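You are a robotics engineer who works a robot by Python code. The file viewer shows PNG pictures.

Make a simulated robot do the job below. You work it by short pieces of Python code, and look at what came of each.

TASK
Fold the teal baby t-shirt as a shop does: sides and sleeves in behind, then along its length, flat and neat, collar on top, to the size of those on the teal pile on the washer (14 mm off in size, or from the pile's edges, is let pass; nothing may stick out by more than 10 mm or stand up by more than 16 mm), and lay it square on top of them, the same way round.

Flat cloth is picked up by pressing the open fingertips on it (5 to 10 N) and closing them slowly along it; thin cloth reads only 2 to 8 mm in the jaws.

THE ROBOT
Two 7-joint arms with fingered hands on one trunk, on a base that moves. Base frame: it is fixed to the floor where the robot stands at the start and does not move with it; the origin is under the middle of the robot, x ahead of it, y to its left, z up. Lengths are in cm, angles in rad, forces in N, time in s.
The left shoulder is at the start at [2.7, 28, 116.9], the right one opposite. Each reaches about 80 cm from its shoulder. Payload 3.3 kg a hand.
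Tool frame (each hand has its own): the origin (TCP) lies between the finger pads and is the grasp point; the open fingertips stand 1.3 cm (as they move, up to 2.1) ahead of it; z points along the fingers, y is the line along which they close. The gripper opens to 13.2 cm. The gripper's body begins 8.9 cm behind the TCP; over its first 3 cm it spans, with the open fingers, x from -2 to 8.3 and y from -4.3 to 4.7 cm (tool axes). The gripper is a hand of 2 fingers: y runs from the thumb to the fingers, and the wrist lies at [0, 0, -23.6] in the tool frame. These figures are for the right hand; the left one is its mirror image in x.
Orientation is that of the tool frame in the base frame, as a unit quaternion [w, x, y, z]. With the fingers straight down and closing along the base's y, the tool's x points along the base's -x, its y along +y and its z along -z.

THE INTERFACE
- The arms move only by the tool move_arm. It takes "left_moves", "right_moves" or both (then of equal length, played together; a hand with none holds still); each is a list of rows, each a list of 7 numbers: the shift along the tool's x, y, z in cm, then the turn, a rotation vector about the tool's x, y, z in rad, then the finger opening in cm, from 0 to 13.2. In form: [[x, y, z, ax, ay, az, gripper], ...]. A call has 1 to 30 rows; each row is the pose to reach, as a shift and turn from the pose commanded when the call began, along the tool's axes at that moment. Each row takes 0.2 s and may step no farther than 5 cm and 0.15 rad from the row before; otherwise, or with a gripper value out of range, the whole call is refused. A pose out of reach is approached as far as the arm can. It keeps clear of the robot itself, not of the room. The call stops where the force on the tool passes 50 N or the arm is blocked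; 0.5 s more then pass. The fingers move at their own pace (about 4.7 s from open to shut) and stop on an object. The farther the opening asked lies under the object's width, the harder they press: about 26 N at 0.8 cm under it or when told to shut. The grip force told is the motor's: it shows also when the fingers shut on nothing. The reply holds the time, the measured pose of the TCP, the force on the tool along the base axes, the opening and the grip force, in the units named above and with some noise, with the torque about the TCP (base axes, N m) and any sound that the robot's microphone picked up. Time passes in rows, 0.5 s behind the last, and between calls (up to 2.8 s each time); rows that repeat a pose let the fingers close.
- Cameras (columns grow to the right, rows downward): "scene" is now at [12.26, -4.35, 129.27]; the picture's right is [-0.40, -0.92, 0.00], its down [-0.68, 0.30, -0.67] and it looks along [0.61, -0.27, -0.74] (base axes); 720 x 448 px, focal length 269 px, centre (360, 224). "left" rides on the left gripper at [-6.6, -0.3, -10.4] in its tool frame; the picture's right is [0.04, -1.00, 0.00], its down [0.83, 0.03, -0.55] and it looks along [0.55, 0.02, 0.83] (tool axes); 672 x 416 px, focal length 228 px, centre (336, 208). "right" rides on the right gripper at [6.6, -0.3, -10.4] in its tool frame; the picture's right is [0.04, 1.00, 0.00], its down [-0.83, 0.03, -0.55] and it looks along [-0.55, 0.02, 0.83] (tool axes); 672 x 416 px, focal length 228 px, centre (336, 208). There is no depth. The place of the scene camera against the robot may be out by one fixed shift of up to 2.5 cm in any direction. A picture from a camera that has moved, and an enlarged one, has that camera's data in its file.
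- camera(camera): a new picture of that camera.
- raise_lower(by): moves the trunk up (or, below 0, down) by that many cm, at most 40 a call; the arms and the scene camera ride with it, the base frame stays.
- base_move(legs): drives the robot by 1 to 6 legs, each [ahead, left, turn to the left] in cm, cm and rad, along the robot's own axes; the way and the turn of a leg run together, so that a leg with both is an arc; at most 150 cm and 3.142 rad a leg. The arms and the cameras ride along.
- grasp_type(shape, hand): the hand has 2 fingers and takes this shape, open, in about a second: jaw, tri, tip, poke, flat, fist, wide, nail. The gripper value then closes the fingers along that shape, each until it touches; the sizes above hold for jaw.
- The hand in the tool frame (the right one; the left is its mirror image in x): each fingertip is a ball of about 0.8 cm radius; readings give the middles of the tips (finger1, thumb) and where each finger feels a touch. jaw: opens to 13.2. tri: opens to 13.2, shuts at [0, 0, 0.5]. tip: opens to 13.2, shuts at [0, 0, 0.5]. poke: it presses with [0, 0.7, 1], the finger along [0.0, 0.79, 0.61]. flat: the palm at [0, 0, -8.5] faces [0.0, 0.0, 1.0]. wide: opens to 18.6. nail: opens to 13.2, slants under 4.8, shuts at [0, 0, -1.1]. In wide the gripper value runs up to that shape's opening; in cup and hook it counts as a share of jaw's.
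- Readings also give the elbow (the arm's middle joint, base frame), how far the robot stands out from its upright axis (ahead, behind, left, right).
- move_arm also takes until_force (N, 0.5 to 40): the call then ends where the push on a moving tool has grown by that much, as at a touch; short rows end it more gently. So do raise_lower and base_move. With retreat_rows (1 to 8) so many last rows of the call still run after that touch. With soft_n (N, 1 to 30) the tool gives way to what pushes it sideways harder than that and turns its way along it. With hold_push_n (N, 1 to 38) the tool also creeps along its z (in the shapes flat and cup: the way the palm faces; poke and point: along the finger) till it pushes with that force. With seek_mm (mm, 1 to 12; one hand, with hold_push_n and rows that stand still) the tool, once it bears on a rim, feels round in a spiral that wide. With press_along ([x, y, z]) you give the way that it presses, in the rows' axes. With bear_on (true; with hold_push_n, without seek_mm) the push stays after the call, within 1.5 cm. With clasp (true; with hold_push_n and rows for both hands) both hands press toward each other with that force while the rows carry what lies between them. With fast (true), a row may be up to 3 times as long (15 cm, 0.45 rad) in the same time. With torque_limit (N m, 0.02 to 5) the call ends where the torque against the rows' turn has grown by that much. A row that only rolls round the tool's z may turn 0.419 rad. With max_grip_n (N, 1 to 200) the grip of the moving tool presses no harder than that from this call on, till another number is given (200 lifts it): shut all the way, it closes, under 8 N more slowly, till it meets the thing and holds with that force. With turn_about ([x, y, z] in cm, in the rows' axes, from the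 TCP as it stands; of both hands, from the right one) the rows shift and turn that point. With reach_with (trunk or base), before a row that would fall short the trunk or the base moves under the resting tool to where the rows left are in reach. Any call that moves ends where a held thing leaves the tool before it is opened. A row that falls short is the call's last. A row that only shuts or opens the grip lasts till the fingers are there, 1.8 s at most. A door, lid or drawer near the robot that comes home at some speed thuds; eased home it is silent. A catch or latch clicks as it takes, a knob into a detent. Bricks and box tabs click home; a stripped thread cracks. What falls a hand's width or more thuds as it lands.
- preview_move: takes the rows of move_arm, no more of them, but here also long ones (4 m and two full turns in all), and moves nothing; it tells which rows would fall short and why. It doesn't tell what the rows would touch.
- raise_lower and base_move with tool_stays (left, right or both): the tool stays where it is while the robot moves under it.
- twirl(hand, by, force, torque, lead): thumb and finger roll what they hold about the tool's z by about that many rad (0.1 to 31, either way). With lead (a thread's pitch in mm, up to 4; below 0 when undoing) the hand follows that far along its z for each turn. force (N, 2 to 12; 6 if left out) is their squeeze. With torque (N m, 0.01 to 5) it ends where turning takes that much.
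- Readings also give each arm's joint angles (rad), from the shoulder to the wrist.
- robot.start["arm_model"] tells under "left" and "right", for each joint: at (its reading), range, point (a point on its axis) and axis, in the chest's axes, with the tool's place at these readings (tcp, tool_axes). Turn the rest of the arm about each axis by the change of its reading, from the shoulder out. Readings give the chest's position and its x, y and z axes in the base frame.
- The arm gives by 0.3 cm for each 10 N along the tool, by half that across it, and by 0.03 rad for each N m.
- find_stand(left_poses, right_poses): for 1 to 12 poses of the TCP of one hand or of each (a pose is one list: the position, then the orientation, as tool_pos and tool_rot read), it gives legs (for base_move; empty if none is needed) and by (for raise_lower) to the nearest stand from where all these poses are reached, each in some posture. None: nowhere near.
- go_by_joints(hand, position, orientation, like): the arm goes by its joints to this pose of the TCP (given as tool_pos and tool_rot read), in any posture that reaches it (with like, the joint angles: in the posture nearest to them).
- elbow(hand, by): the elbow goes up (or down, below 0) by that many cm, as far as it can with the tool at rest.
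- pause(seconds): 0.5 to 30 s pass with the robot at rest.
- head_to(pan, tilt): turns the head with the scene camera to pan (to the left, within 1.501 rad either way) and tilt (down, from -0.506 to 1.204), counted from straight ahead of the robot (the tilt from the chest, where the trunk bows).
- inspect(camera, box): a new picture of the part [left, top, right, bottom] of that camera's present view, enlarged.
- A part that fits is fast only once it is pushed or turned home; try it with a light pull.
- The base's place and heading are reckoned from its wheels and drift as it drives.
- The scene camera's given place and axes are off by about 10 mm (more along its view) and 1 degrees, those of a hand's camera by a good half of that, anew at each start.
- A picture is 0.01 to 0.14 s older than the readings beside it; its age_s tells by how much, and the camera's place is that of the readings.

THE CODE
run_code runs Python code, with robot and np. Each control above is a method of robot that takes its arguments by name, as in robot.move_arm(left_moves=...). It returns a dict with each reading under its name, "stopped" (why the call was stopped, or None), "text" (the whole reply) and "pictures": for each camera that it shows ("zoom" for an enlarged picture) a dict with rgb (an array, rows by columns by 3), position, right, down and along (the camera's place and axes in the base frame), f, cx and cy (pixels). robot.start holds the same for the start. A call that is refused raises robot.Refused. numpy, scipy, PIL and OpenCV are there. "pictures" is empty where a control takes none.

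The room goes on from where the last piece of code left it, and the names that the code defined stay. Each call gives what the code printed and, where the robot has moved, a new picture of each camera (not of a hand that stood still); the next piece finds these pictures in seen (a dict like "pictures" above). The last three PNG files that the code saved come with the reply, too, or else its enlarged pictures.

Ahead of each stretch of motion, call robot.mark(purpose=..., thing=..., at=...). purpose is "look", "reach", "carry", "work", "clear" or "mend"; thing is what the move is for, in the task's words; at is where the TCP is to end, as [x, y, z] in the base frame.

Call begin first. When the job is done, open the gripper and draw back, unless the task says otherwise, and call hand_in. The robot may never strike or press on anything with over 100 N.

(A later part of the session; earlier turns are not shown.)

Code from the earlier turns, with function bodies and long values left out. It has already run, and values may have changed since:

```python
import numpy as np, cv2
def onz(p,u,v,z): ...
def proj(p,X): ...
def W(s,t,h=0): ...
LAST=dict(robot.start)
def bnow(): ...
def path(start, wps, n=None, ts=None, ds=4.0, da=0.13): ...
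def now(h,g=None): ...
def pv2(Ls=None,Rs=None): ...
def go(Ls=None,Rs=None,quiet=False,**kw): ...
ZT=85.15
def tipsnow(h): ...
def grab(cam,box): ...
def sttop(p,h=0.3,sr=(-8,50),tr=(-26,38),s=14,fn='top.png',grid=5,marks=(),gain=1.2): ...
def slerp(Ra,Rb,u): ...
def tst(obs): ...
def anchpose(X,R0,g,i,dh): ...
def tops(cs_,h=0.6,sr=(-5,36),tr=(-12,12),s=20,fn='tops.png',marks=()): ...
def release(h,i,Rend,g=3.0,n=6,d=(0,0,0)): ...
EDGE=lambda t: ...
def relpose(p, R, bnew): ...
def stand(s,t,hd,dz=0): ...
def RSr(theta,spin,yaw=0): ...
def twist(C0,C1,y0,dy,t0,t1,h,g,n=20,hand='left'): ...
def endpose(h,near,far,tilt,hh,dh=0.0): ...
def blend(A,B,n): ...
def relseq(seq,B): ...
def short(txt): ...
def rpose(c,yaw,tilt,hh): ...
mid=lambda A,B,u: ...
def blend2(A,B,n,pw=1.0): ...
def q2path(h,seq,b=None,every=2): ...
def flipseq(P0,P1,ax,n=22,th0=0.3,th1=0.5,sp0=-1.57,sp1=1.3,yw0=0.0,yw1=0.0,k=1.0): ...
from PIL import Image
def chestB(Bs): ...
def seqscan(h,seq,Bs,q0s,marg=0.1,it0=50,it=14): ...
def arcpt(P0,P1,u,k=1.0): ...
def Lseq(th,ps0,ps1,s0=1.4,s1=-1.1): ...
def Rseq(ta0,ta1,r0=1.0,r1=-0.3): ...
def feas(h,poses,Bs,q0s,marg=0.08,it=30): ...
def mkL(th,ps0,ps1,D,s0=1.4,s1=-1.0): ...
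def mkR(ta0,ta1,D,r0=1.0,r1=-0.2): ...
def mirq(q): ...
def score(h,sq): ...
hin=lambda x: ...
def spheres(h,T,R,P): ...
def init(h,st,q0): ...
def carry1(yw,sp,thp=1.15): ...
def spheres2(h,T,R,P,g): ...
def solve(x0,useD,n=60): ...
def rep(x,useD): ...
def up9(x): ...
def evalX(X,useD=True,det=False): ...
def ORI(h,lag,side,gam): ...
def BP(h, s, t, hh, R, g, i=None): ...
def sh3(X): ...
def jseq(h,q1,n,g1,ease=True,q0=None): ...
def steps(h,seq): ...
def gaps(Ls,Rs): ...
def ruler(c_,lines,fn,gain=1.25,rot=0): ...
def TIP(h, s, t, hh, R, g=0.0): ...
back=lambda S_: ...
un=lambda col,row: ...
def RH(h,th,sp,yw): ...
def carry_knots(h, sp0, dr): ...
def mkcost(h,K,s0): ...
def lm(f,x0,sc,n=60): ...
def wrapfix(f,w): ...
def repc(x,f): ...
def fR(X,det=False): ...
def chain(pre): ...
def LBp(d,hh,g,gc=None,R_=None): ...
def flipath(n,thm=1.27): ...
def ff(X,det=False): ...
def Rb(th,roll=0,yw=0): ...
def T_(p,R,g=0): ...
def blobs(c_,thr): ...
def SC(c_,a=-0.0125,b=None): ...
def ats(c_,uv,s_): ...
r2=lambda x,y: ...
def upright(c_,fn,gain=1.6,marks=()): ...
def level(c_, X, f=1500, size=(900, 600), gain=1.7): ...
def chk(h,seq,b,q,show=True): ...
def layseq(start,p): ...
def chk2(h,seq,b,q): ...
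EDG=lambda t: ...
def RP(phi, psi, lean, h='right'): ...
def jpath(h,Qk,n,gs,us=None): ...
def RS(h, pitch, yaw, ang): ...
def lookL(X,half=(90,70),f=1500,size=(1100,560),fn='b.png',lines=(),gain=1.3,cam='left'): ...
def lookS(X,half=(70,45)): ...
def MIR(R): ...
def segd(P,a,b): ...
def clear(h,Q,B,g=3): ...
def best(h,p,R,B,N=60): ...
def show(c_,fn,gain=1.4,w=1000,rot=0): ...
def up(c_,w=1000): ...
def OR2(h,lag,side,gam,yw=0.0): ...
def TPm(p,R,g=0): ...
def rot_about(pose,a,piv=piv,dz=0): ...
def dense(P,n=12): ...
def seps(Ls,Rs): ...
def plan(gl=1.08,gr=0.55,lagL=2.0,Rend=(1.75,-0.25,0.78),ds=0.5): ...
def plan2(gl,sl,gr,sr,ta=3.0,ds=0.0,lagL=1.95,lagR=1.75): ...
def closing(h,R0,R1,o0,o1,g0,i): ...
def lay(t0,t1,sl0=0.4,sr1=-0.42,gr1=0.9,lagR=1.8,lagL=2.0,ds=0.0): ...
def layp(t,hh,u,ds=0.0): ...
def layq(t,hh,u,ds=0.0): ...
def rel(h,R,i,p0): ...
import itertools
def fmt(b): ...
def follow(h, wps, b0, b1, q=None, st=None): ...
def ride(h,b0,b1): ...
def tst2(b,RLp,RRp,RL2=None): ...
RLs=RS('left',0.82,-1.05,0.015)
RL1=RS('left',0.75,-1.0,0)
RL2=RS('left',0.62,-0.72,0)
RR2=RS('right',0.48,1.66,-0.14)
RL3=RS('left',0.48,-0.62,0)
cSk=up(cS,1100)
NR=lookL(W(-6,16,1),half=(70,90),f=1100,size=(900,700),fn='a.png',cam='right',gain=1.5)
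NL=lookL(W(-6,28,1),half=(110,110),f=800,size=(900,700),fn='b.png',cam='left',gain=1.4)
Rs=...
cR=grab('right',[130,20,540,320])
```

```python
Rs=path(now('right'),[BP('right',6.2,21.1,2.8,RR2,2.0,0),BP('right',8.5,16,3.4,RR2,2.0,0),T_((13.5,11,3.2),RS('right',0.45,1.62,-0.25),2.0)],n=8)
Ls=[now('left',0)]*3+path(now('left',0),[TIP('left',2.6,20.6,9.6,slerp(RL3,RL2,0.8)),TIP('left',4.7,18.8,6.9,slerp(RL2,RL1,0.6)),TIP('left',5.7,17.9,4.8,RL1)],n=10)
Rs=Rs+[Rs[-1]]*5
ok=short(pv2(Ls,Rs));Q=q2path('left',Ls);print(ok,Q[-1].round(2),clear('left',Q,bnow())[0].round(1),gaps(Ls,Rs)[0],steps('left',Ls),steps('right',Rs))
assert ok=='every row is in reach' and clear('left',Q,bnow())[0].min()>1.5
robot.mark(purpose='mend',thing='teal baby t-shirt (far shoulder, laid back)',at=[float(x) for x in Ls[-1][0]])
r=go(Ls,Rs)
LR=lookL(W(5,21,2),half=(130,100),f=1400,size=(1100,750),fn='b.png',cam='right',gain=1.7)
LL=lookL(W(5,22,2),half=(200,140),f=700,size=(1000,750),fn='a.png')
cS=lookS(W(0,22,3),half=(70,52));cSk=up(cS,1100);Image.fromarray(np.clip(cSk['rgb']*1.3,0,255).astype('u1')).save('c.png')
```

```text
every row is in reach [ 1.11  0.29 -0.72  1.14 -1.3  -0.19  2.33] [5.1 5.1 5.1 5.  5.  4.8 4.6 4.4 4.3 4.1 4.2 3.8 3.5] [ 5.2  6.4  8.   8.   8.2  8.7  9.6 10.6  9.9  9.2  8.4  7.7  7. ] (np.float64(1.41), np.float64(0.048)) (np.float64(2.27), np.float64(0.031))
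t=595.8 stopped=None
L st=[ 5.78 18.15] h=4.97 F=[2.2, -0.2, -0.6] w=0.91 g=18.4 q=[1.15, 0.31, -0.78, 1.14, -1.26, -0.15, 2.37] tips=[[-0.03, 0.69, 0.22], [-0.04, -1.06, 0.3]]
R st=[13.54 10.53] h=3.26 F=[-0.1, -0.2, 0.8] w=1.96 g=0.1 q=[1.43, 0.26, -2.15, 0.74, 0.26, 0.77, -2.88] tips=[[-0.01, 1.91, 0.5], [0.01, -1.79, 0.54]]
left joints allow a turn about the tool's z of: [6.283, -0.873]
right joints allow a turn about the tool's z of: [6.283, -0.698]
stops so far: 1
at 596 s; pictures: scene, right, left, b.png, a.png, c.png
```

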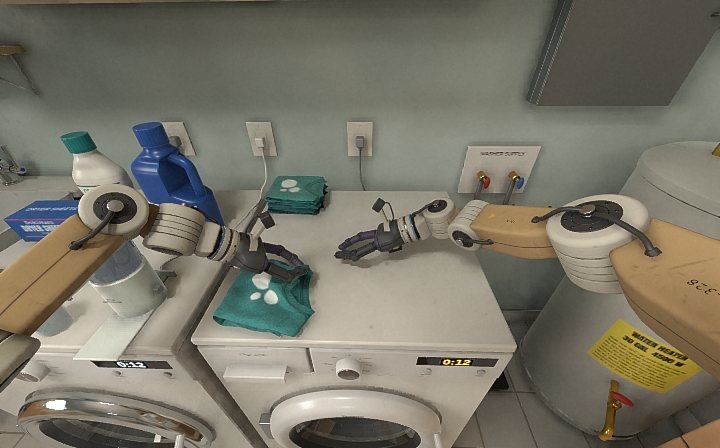

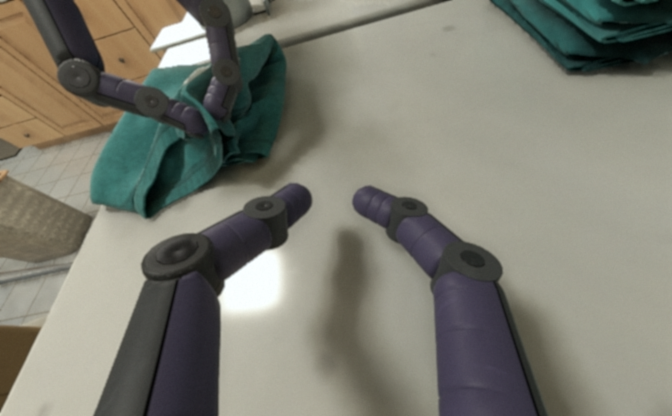

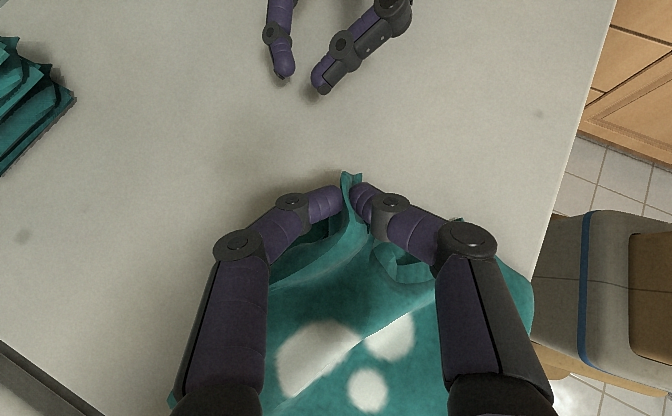

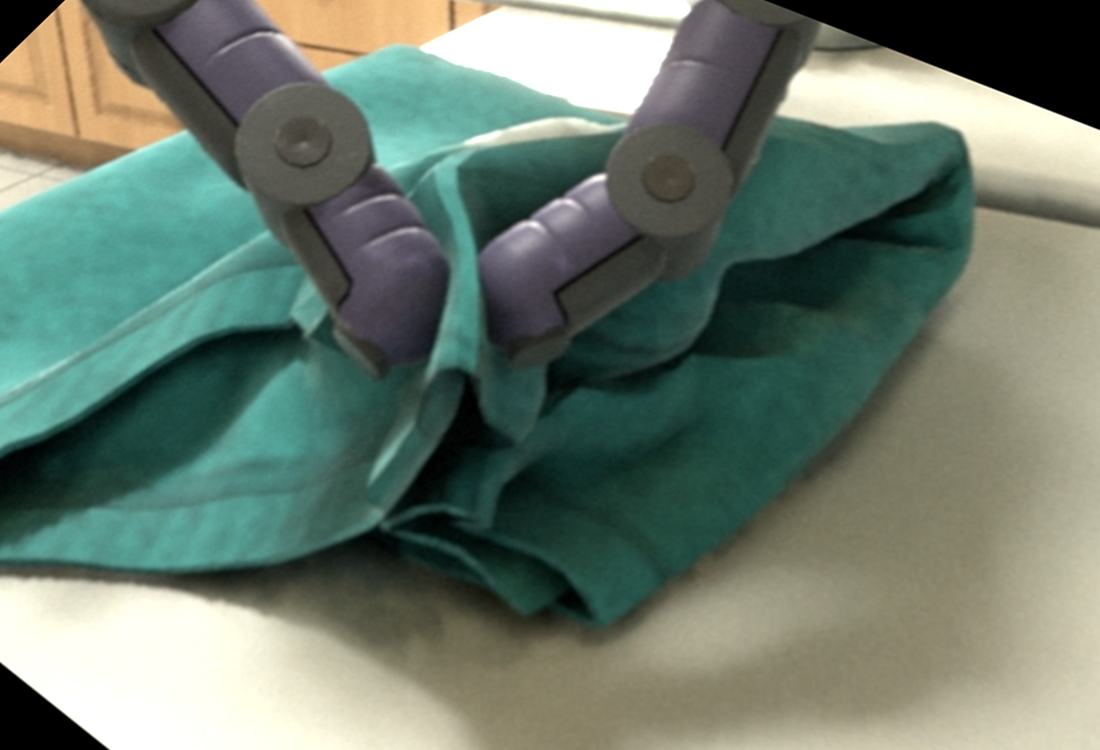

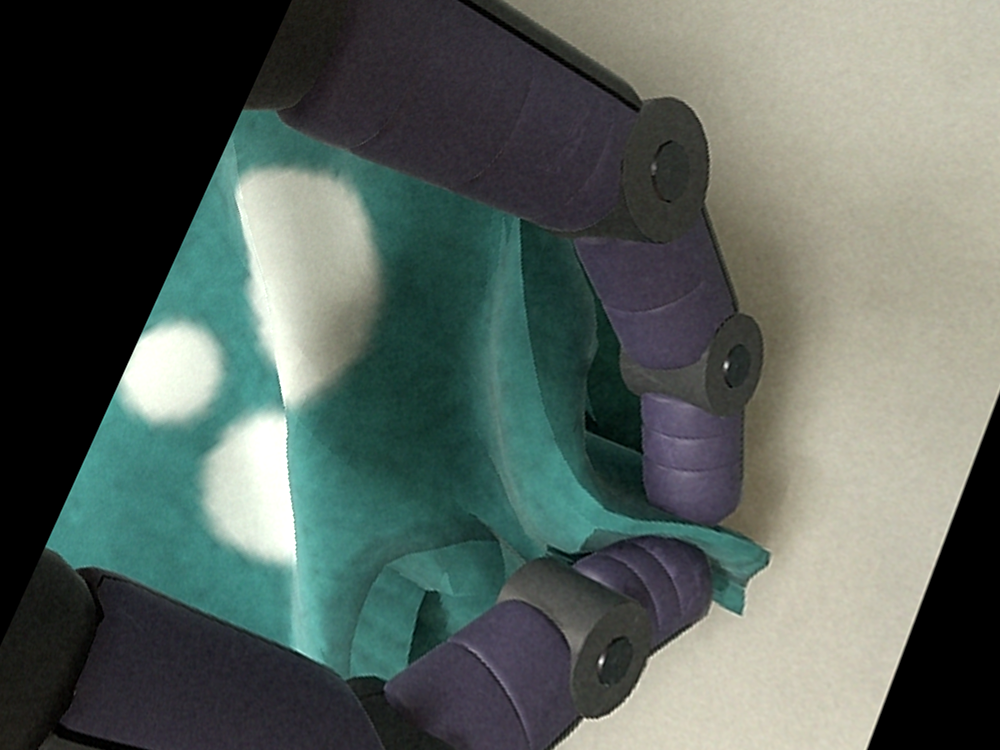

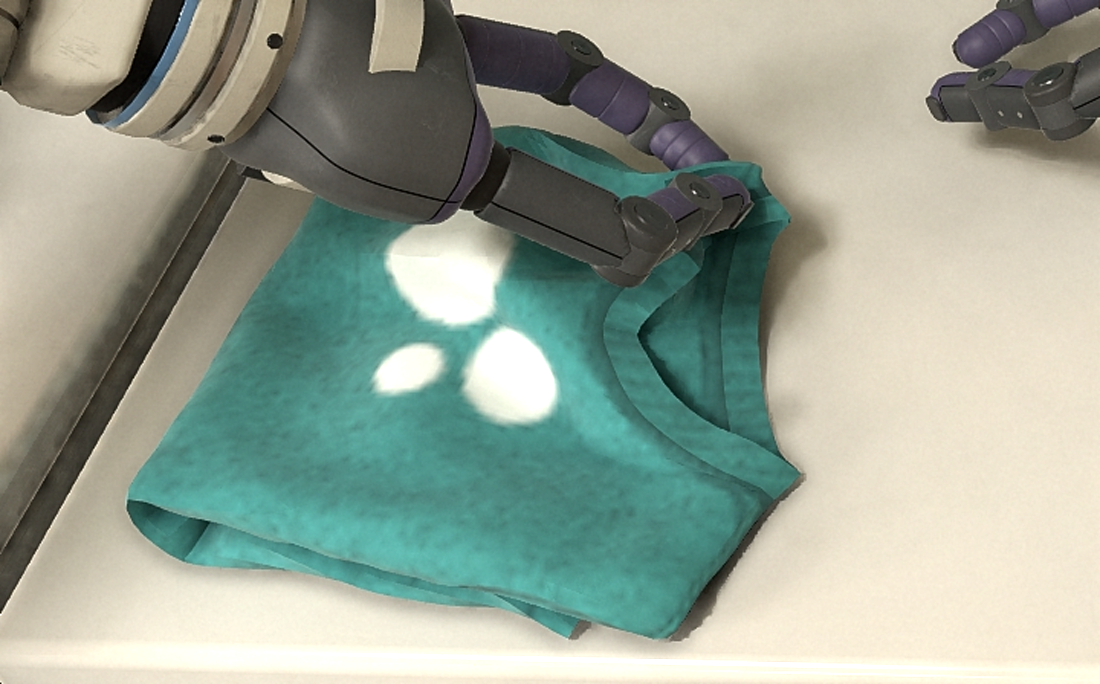

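```python
RL4=RS('left',0.75,-1.03,0.0)
Ls=path(now('left',0),[TIP('left',6.6,17.0,4.2,RL4),TIP('left',7.3,16.4,3.0,RL4)],n=5)
ok=short(pv2(Ls,None));Q=q2path('left',Ls);print(ok,Q[-1].round(2),clear('left',Q,bnow())[0].round(1))
assert ok=='every row is in reach'
r=go(Ls,None)
LR=lookL(W(5,21,2),half=(130,100),f=1400,size=(1100,750),fn='b.png',cam='right',gain=1.7)
cL=grab('left',[150,130,600,416]);Image.fromarray(np.clip(up(cL,1000)['rgb']*1.4,0,255).astype('u1')).save('a.png')
cS=lookS(W(0,22,3),half=(70,52));cSk=up(cS,1100);Image.fromarray(np.clip(cSk['rgb']*1.3,0,255).astype('u1')).save('c.png')
```

```text
every row is in reach [ 1.17  0.23 -0.85  0.96 -1.2  -0.1   2.24] [4.  3.9 4.  4.  4. ]
t=597.8 stopped=None
L st=[ 7.33 16.7 ] h=3.09 F=[2.4, 0.0, -0.7] w=0.91 g=17.9 q=[1.2, 0.22, -0.85, 0.92, -1.21, -0.08, 2.22] tips=[[-0.03, 0.69, 0.22], [-0.04, -1.06, 0.3]]
R st=[13.57 10.52] h=3.27 F=[0.0, -0.1, 1.0] w=1.96 g=0.1 q=[1.43, 0.26, -2.15, 0.74, 0.26, 0.77, -2.88] tips=[[-0.01, 1.91, 0.5], [0.01, -1.79, 0.54]]
left joints allow a turn about the tool's z of: [6.283, -1.571]
stops so far: 1
at 599 s; pictures: scene, left, b.png, a.png, c.png
```

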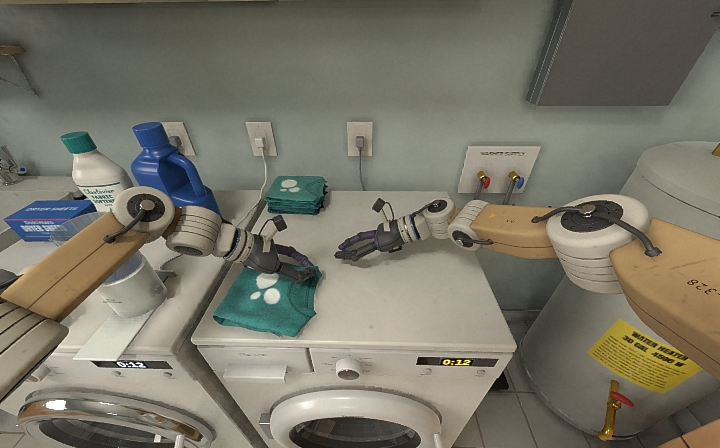

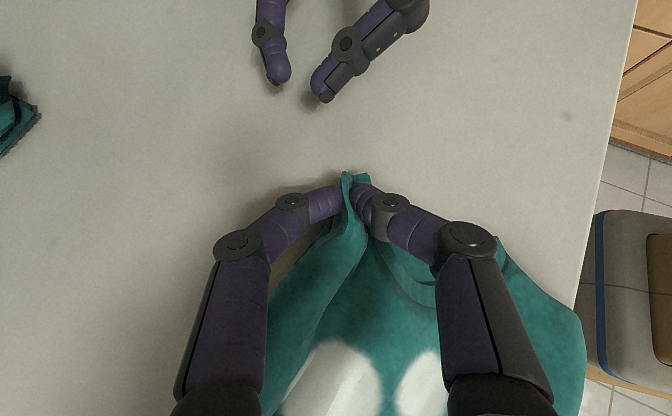

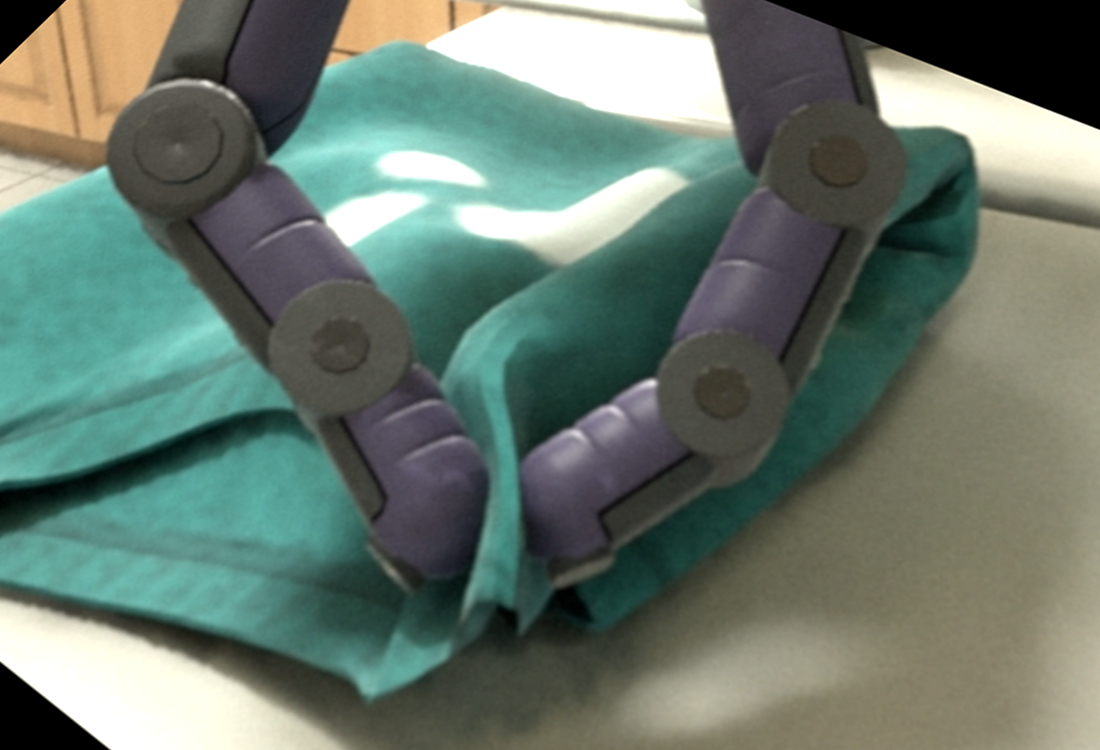

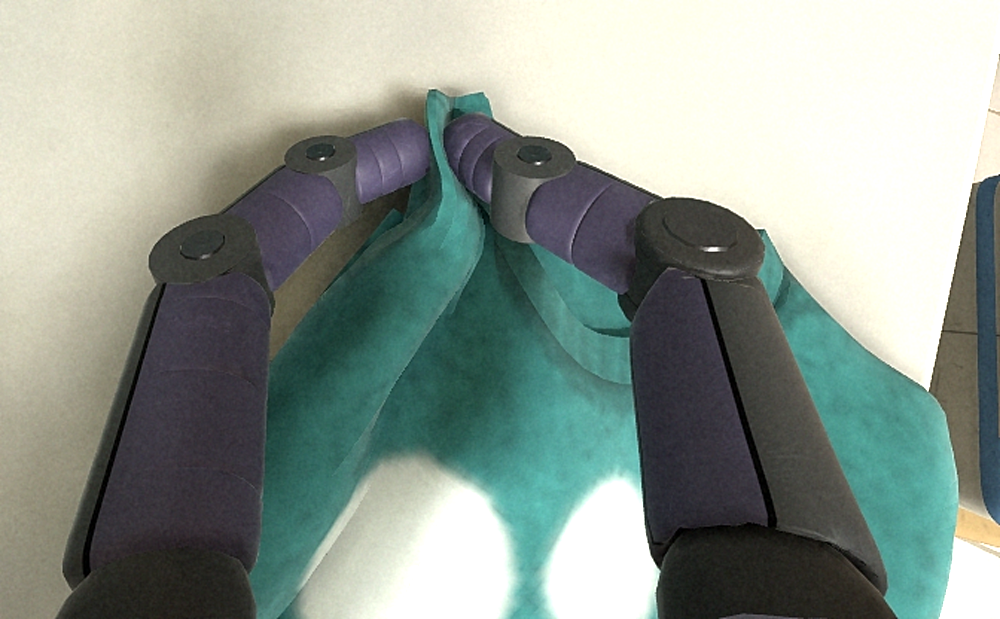

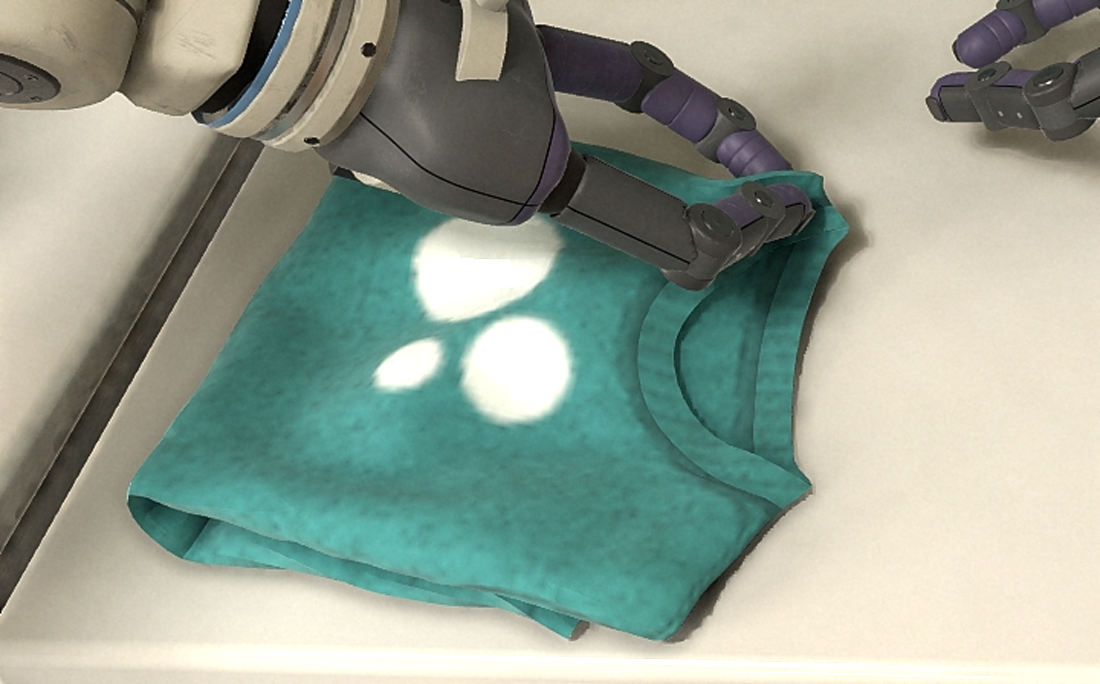

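```python
Ls=path(now('left',0),[TIP('left',6.8,16.15,2.2,RLs),TIP('left',6.4,16.1,1.4,RLs)],n=4)
i0=sh3(Ls[-1][0]+RLs@np.array(LAST['left_fingertips'][1]));print(i0)
Ls+=[BP('left',i0[0],i0[1],1.3,RLs,ge,1)[:2]+(gc,) for ge,gc in ((0.5,1.3),(1.2,1.9),(1.9,2.5),(2.5,2.8),(2.8,2.8))]
Ls+=[BP('left',i0[0],i0[1],h_,RLs,2.8,1) for h_ in (1.8,2.8)]
ok=short(pv2(Ls,None));Q=q2path('left',Ls);print(ok,Q[-1].round(2),clear('left',Q,bnow())[0].round(1))
assert ok=='every row is in reach'
r=go(Ls,None)
LR=lookL(W(3,21,2),half=(130,100),f=1400,size=(1100,750),fn='b.png',cam='right',gain=1.7)
cL=grab('left',[150,130,600,416]);Image.fromarray(np.clip(up(cL,1000)['rgb']*1.4,0,255).astype('u1')).save('a.png')
cS=lookS(W(0,22,3),half=(70,52));cSk=up(cS,1100);Image.fromarray(np.clip(cSk['rgb']*1.3,0,255).astype('u1')).save('c.png')
```

```text
[ 5.66 15.63  1.38]
every row is in reach [ 1.25  0.19 -0.89  0.85 -1.25 -0.1   2.23] [4.5 5.  5.2 5.  4.9 4.8 4.7 4.6 4.6 4.7 5. ]
t=601.6 stopped=None
L st=[ 7.43 17.05] h=3.18 F=[2.0, -0.1, -0.4] w=2.70 g=0.0 q=[1.26, 0.18, -0.89, 0.82, -1.25, -0.08, 2.21] tips=[[0.07, 2.19, 0.51], [0.08, -2.26, 0.49]]
R st=[13.57 10.51] h=3.26 F=[0.0, -0.1, 0.9] w=1.96 g=0.0 q=[1.43, 0.26, -2.15, 0.74, 0.26, 0.77, -2.88] tips=[[-0.01, 1.91, 0.5], [0.01, -1.79, 0.54]]
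left joints allow a turn about the tool's z of: [6.283, -1.571]
stops so far: 1
at 602 s; pictures: scene, left, b.png, a.png, c.png
```

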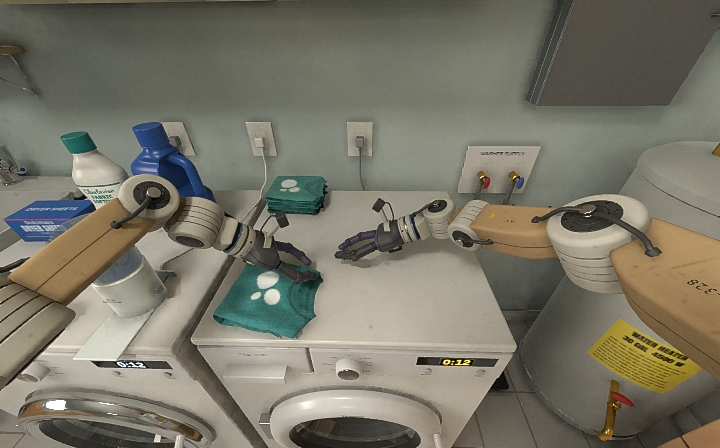

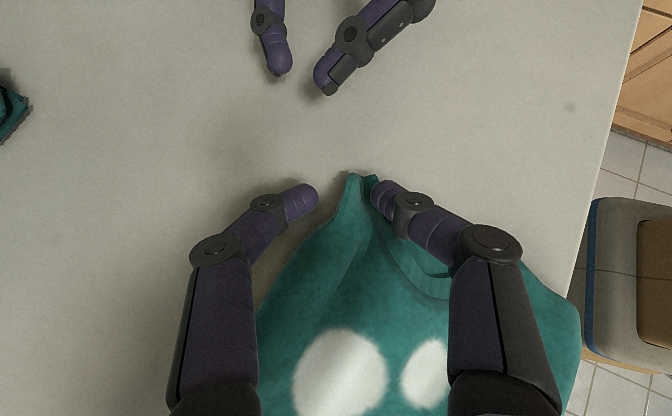

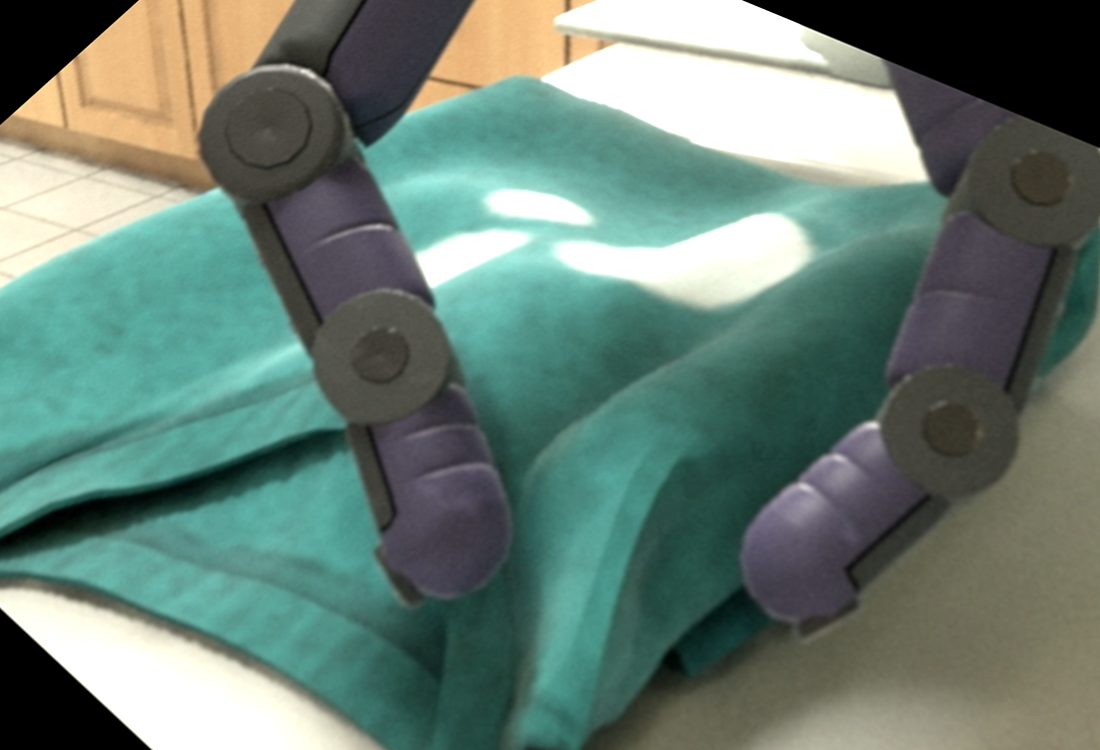

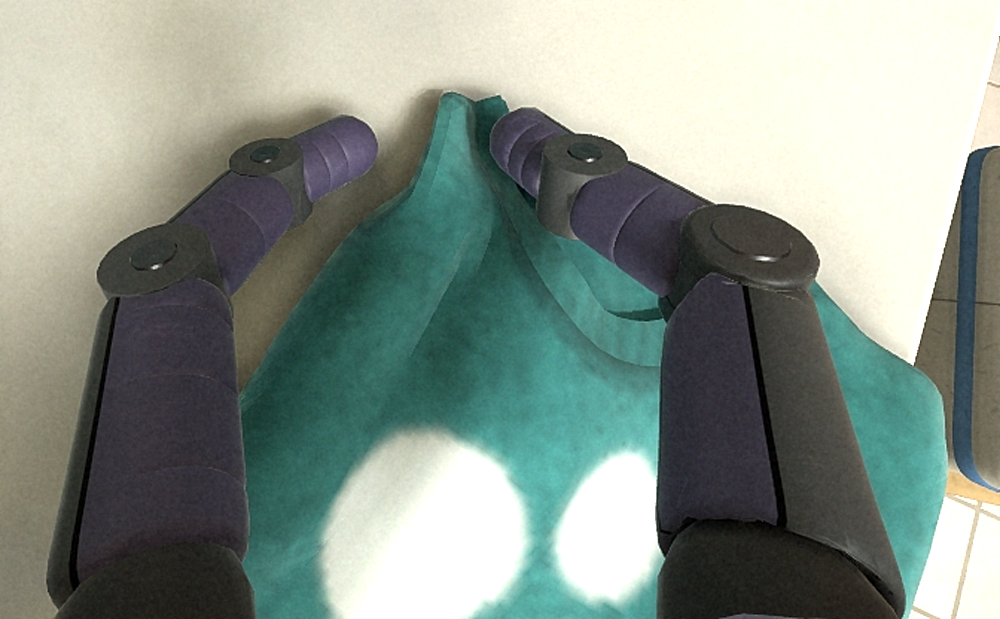

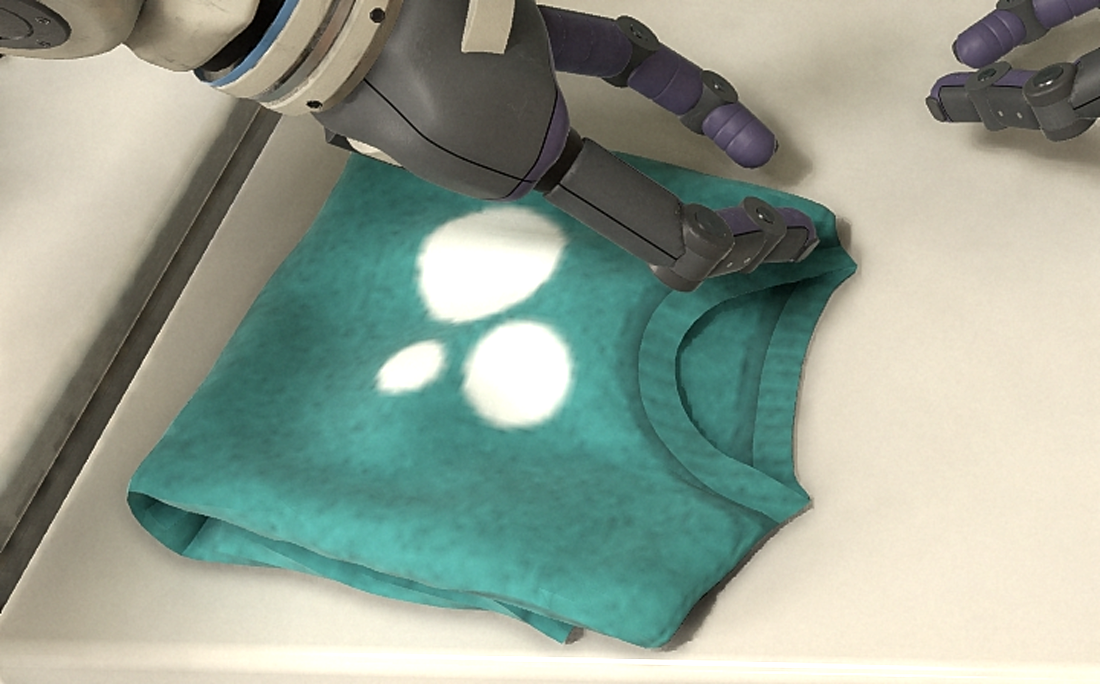

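```python
LR=lookL(W(5,17,1),half=(110,80),f=1700,size=(1100,750),fn='b.png',cam='right',gain=1.7)
LL=lookL(W(6,17,1),half=(130,100),f=1000,size=(1000,750),fn='a.png',gain=1.5)
cL=grab('left',[150,130,620,416]);sttop(cL,h=1.0,sr=(-11,12),tr=(10,32),s=42,fn='c.png',grid=1,gain=1.4)
for n,uv,h_ in [('near sh',(660,648),0.6),('near hem',(567,642),0.2),('near neck',(810,499),0.35),('far neck',(856,266),0.35),('near edge',(420,583),1.4),('fold near top',(131,493),2.3)]:
    print(n,sh3(onz(cSk,*uv,ZT+h_)))
```

```text
near sh [-7.92 16.37  0.6 ]
near hem [-7.83 19.15  0.2 ]
near neck [-2.72 13.49  0.35]
far neck [ 6.24 14.17  0.35]
near edge [-7.24 23.41  1.4 ]
fold near top [-5.95 32.48  2.3 ]
at 602 s; pictures: b.png, a.png, c.png
```

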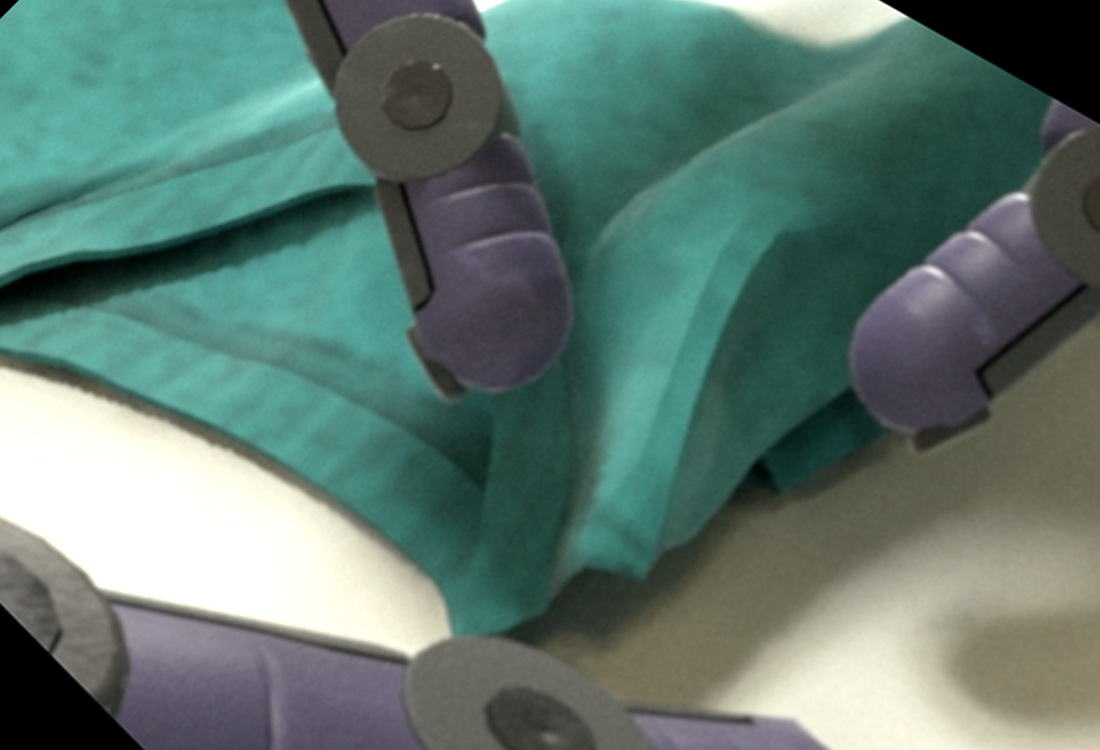

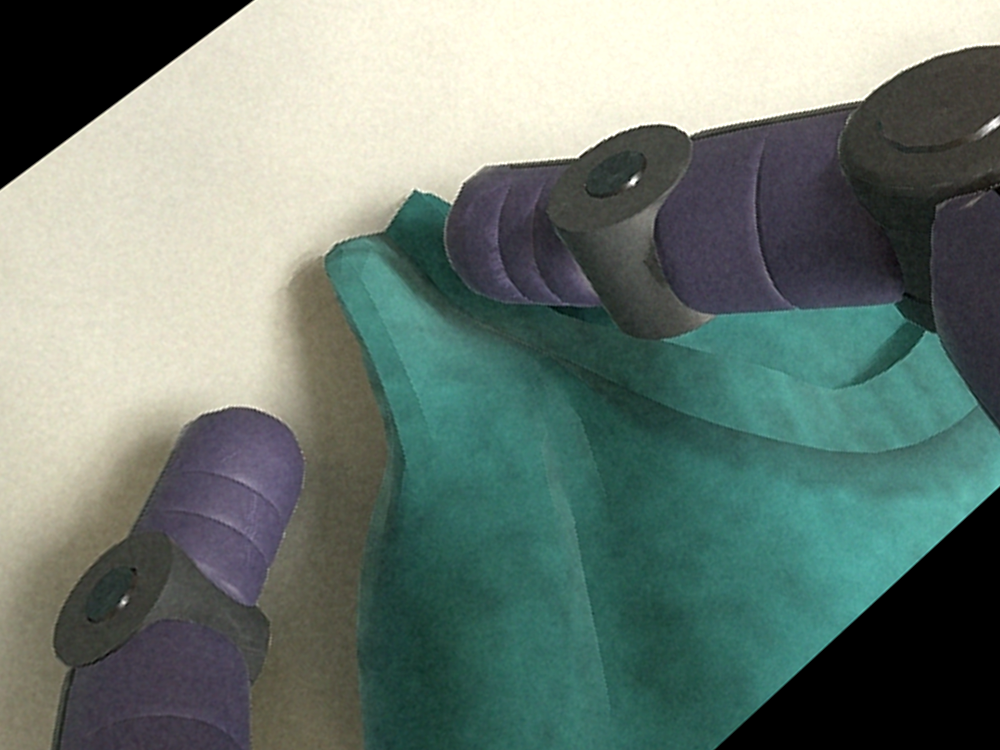

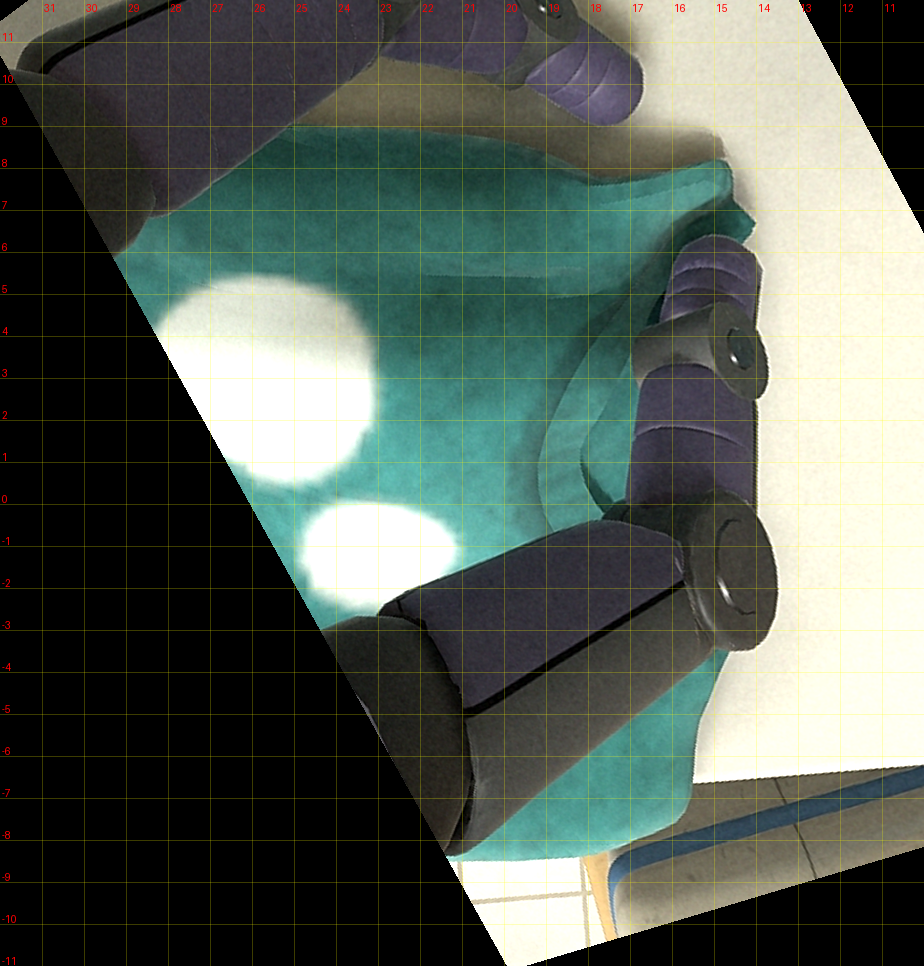

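```python
print('corner',tst([(LL,325,258),(LR,643,577)]),'neck',tst([(LL,415,190),(LR,455,636)]))
print('crease end',tst([(LL,400,470),(LR,775,235)]),'crest',tst([(LL,570,410),(LR,600,245)]))
q0=np.array(LAST['right_joint angles']);B0=bnow()
for pit,az,an in itertools.product((0.35,0.5),(1.8,2.0,2.2),(-0.2,-0.45,-0.7)):
    R=RS('right',pit,az,an);w=[T_((6,15,3),R,2),T_((1,21,2.5),R,2),T_((-3.3,21.5,2),R,0)]
    e0,e1,Q=follow('right',w,B0,B0)
    print(pit,az,an,round(e0,2),round(e1,2),Q[-1].round(2),[x.round(1)[0] for x in clear('right',Q[-1],B0)[1:]])
```

```text
corner (array([ 8.11, 14.79,  1.19]), array([0.06, 0.06])) neck (array([ 6.61, 13.66,  0.26]), array([0.1, 0.1]))
crease end (array([ 7.36, 18.18,  3.29]), array([0.15, 0.15])) crest (array([ 5.18, 17.82,  2.47]), array([0.09, 0.09]))
0.35 1.8 -0.2 0.02 0.01 [ 1.47  0.1  -2.37  1.18  0.49  0.35 -2.9 ] [np.float64(1.9), np.float64(8.9)]
0.35 1.8 -0.45 0.02 0.02 [ 1.4   0.17 -2.14  1.21  0.26  0.4  -2.83] [np.float64(1.9), np.float64(9.5)]
0.35 1.8 -0.7 0.03 0.03 [ 1.37  0.19 -2.06  1.22  0.17  0.41 -2.65] [np.float64(1.9), np.float64(9.6)]
0.35 2.0 -0.2 1.49 1.55 [ 1.36 -0.04 -2.47  0.71  0.74  0.74 -2.67] [np.float64(1.9), np.float64(6.7)]
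0.35 2.0 -0.45 0.99 1.02 [ 1.36  0.04 -2.2   0.85  0.36  0.79 -2.75] [np.float64(1.9), np.float64(7.7)]
0.35 2.0 -0.7 0.93 0.93 [ 1.32  0.08 -1.95  0.89 -0.01  0.8  -2.8 ] [np.float64(1.9), np.float64(8.0)]
0.35 2.2 -0.2 5.92 5.99 [ 1.23 -0.16 -2.17  0.3   0.47  1.24 -2.9 ] [np.float64(2.4), np.float64(4.2)]
0.35 2.2 -0.45 5.36 5.39 [ 1.24 -0.17 -2.07  0.3   0.19  1.27 -2.9 ] [np.float64(2.2), np.float64(4.1)]
0.35 2.2 -0.7 6.3 6.6 [ 1.26 -0.18 -2.02  0.3  -0.    1.28 -2.82] [np.float64(2.1), np.float64(4.0)]
0.5 1.8 -0.2 0.03 0.01 [ 1.58  0.09 -2.33  1.27  0.28  0.32 -2.9 ] [np.float64(3.6), np.float64(8.8)]
0.5 1.8 -0.45 0.03 0.02 [ 1.53  0.14 -2.19  1.28  0.13  0.33 -2.76] [np.float64(3.6), np.float64(9.2)]
0.5 1.8 -0.7 0.04 0.03 [ 1.5   0.16 -2.11  1.28  0.05  0.34 -2.57] [np.float64(3.6), np.float64(9.4)]
0.5 2.0 -0.2 0.14 0.19 [ 1.53 -0.03 -2.46  0.92  0.49  0.66 -2.78] [np.float64(3.6), np.float64(7.2)]
0.5 2.0 -0.45 0.02 0.02 [ 1.5   0.03 -2.25  0.98  0.22  0.69 -2.75] [np.float64(3.6), np.float64(7.8)]
0.5 2.0 -0.7 0.02 0.02 [ 1.47  0.05 -2.14  0.99  0.06  0.7  -2.62] [np.float64(3.6), np.float64(8.0)]
0.5 2.2 -0.2 4.44 4.49 [ 1.31 -0.2  -2.27  0.3   0.38  1.22 -2.9 ] [np.float64(3.6), np.float64(4.0)]
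0.5 2.2 -0.45 3.96 3.98 [ 1.35 -0.18 -2.18  0.4   0.12  1.2  -2.88] [np.float64(3.6), np.float64(4.5)]
0.5 2.2 -0.7 4.05 4.18 [ 1.33 -0.19 -2.23  0.34  0.24  1.22 -2.53] [np.float64(3.6), np.float64(4.2)]
at 602 s; pictures: none, as the robot has not moved
```

```python
Ls=[BP('left',s_,t_,h_,RLs,g_,1) for s_,t_,h_,g_ in ((5.35,15.5,2.2,2.8),(5.2,15.45,1.5,2.7),(5.25,15.5,1.3,2.3),(5.3,15.55,1.3,1.9),(5.4,15.6,1.35,1.55),(5.5,15.65,1.4,1.25))]
Ls+=[BP('left',s_,t_,h_,RLs,g_,1)[:2]+(0,) for s_,t_,h_,g_ in ((5.6,15.7,1.45,0.85),(5.65,15.75,1.5,0.55),(5.7,15.8,1.5,0.4),(5.7,15.8,1.5,0.35),(5.7,15.8,1.5,0.35))]
robot.mark(purpose='mend',thing='teal baby t-shirt (far shoulder, to lay its sleeve in)',at=[float(x) for x in Ls[-1][0]])
r=go(Ls,None,max_grip_n=18);print([sh3(x) for x in tipsnow('left')])
LR=lookL(W(6,16.5,1.5),half=(90,70),f=2000,size=(1000,700),fn='a.png',cam='right')
ft=LAST['left_fingertips'];sep=ft[0][1]-ft[1][1];print(sep)
if sep>1.6 and r['left_gripper_force']>12:
    RL5=RS('left',0.55,-0.66,0);RR3=RS('right',0.48,1.95,-0.4)
    Ls=path(now('left',0),[TIP('left',6.3,16.6,3.4,RLs),TIP('left',5.4,18.0,7.0,RL1),TIP('left',3.2,20.2,10.2,RL2),TIP('left',1.2,21.8,11.0,RL5)],n=12)
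    Rs=[now('right')]*4+path(now('right'),[T_((8.5,12.5,3.0),RR3,2.0)],n=8)
    ok=short(pv2(Ls,Rs));Q=q2path('left',Ls);print(ok,Q[-1].round(2),clear('left',Q,bnow())[0].round(1),gaps(Ls,Rs)[0],q2path('right',Rs)[-1].round(2))
    if ok=='every row is in reach':
        r=go(Ls,Rs)
        LR=lookL(W(0,21,3),half=(150,120),f=1200,size=(1100,800),fn='b.png',cam='right',gain=2.0)
        cS=lookS(W(0,22,3),half=(70,52));cSk=up(cS,1100);Image.fromarray(np.clip(cSk['rgb']*1.3,0,255).astype('u1')).save('c.png')
```

```text
t=604.3 stopped=None
L st=[ 6.38 16.62] h=1.82 F=[2.1, -0.1, -0.5] w=1.04 g=18.5 q=[1.21, 0.21, -0.87, 0.92, -1.25, -0.13, 2.25] tips=[[0.09, 0.68, 0.26], [0.03, -0.93, 0.37]]
R st=[13.57 10.51] h=3.27 F=[0.0, 0.0, 1.0] w=1.96 g=0.2 q=[1.43, 0.26, -2.15, 0.74, 0.26, 0.77, -2.88] tips=[[-0.01, 1.91, 0.5], [0.01, -1.79, 0.54]]
left joints allow a turn about the tool's z of: [6.283, -1.571]
stops so far: 1
[array([ 7.02, 16.87,  1.56]), array([ 5.7 , 15.95,  1.54])]
1.61
[('right', '12', '(1 is at the shoulder)')] [ 0.81  0.56 -0.5   1.91 -1.18 -0.4   2.85] [5.2 5.1 5.  4.9 4.8 4.6 4.6 4.7 4.9 5.2 5.3 5.6] [ 5.6  6.   7.1  8.1  8.4  8.6  8.7  8.8  9.   9.4 10.1 11.1] [ 1.34  0.03 -2.08  0.3   0.06  1.26 -2.98]
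at 604 s; pictures: scene, left, a.png
```

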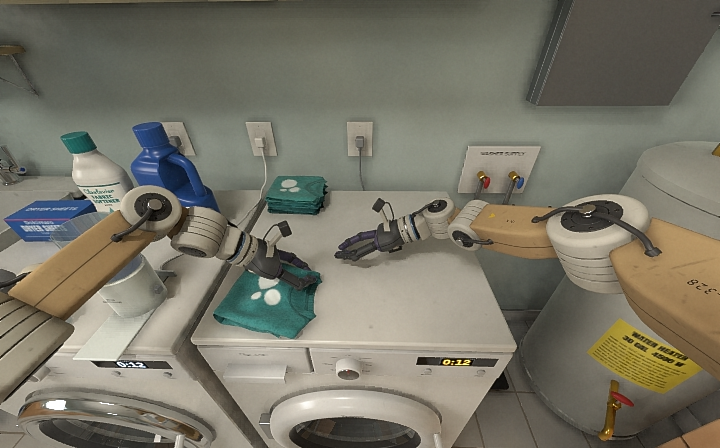

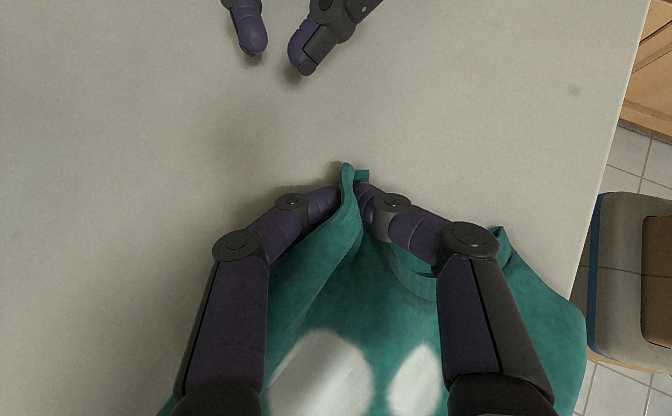

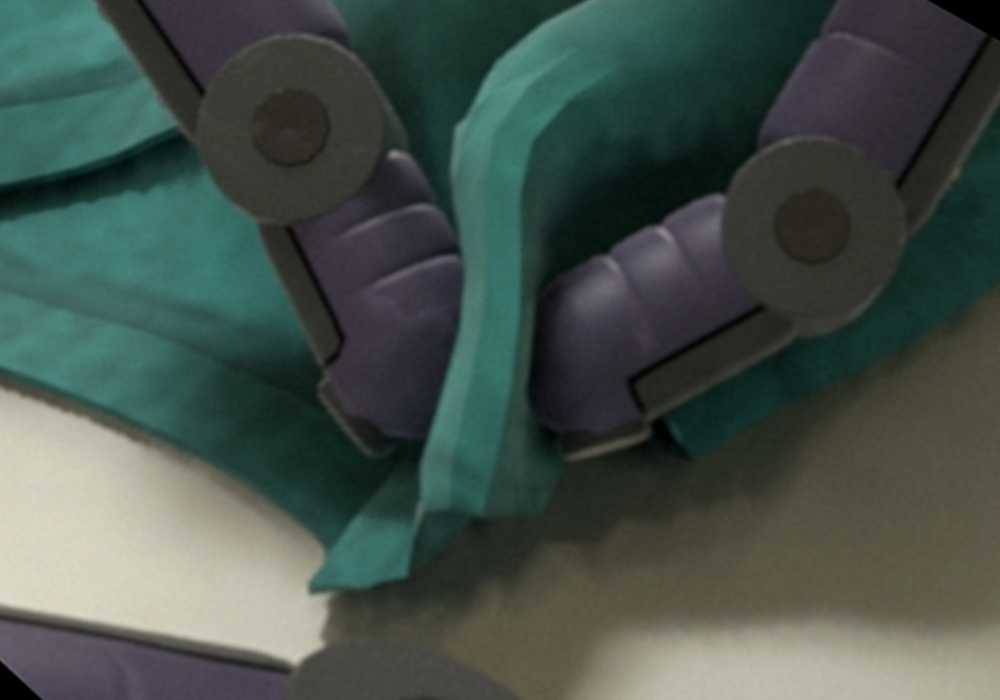

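```python
RR3=RS('right',0.48,1.84,-0.35)
Rs=[now('right')]*5+path(now('right'),[T_((6.5,13.0,3.2),RR3,2.0)],n=7)
ok=short(pv2(Ls,Rs));print(ok,gaps(Ls,Rs)[0],q2path('right',Rs)[-1].round(2))
if ok=='every row is in reach':
    robot.mark(purpose='mend',thing='teal baby t-shirt (far shoulder, to lay its sleeve in)',at=[float(x) for x in Ls[-1][0]])
    r=go(Ls,Rs)
    LR=lookL(W(0,21,3),half=(150,130),f=1100,size=(1100,800),fn='b.png',cam='right',gain=2.0)
    cS=lookS(W(0,22,3),half=(70,52));cSk=up(cS,1100);Image.fromarray(np.clip(cSk['rgb']*1.3,0,255).astype('u1')).save('c.png')
```

```text
every row is in reach [5.6 6.  7.1 8.1 8.8 8.8 8.5 8.4 8.4 8.5 9.  9.8] [ 1.49  0.25 -2.21  0.93  0.23  0.8  -2.86]
t=607.9 stopped=None
L st=[ 1.14 22.04] h=11.27 F=[2.7, 0.4, -1.6] w=0.97 g=18.8 q=[0.85, 0.59, -0.55, 1.89, -1.15, -0.37, 2.86] tips=[[0.06, 0.68, 0.32], [0.03, -0.93, 0.37]]
R st=[ 6.56 12.66] h=3.40 F=[-0.3, -0.2, 0.7] w=1.96 g=0.1 q=[1.5, 0.24, -2.21, 0.9, 0.23, 0.82, -2.86] tips=[[-0.01, 1.91, 0.5], [0.01, -1.79, 0.54]]
left joints allow a turn about the tool's z of: [6.109, -0.175]
right joints allow a turn about the tool's z of: [6.283, -0.873]
stops so far: 1
at 609 s; pictures: scene, right, left, b.png, c.png
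```

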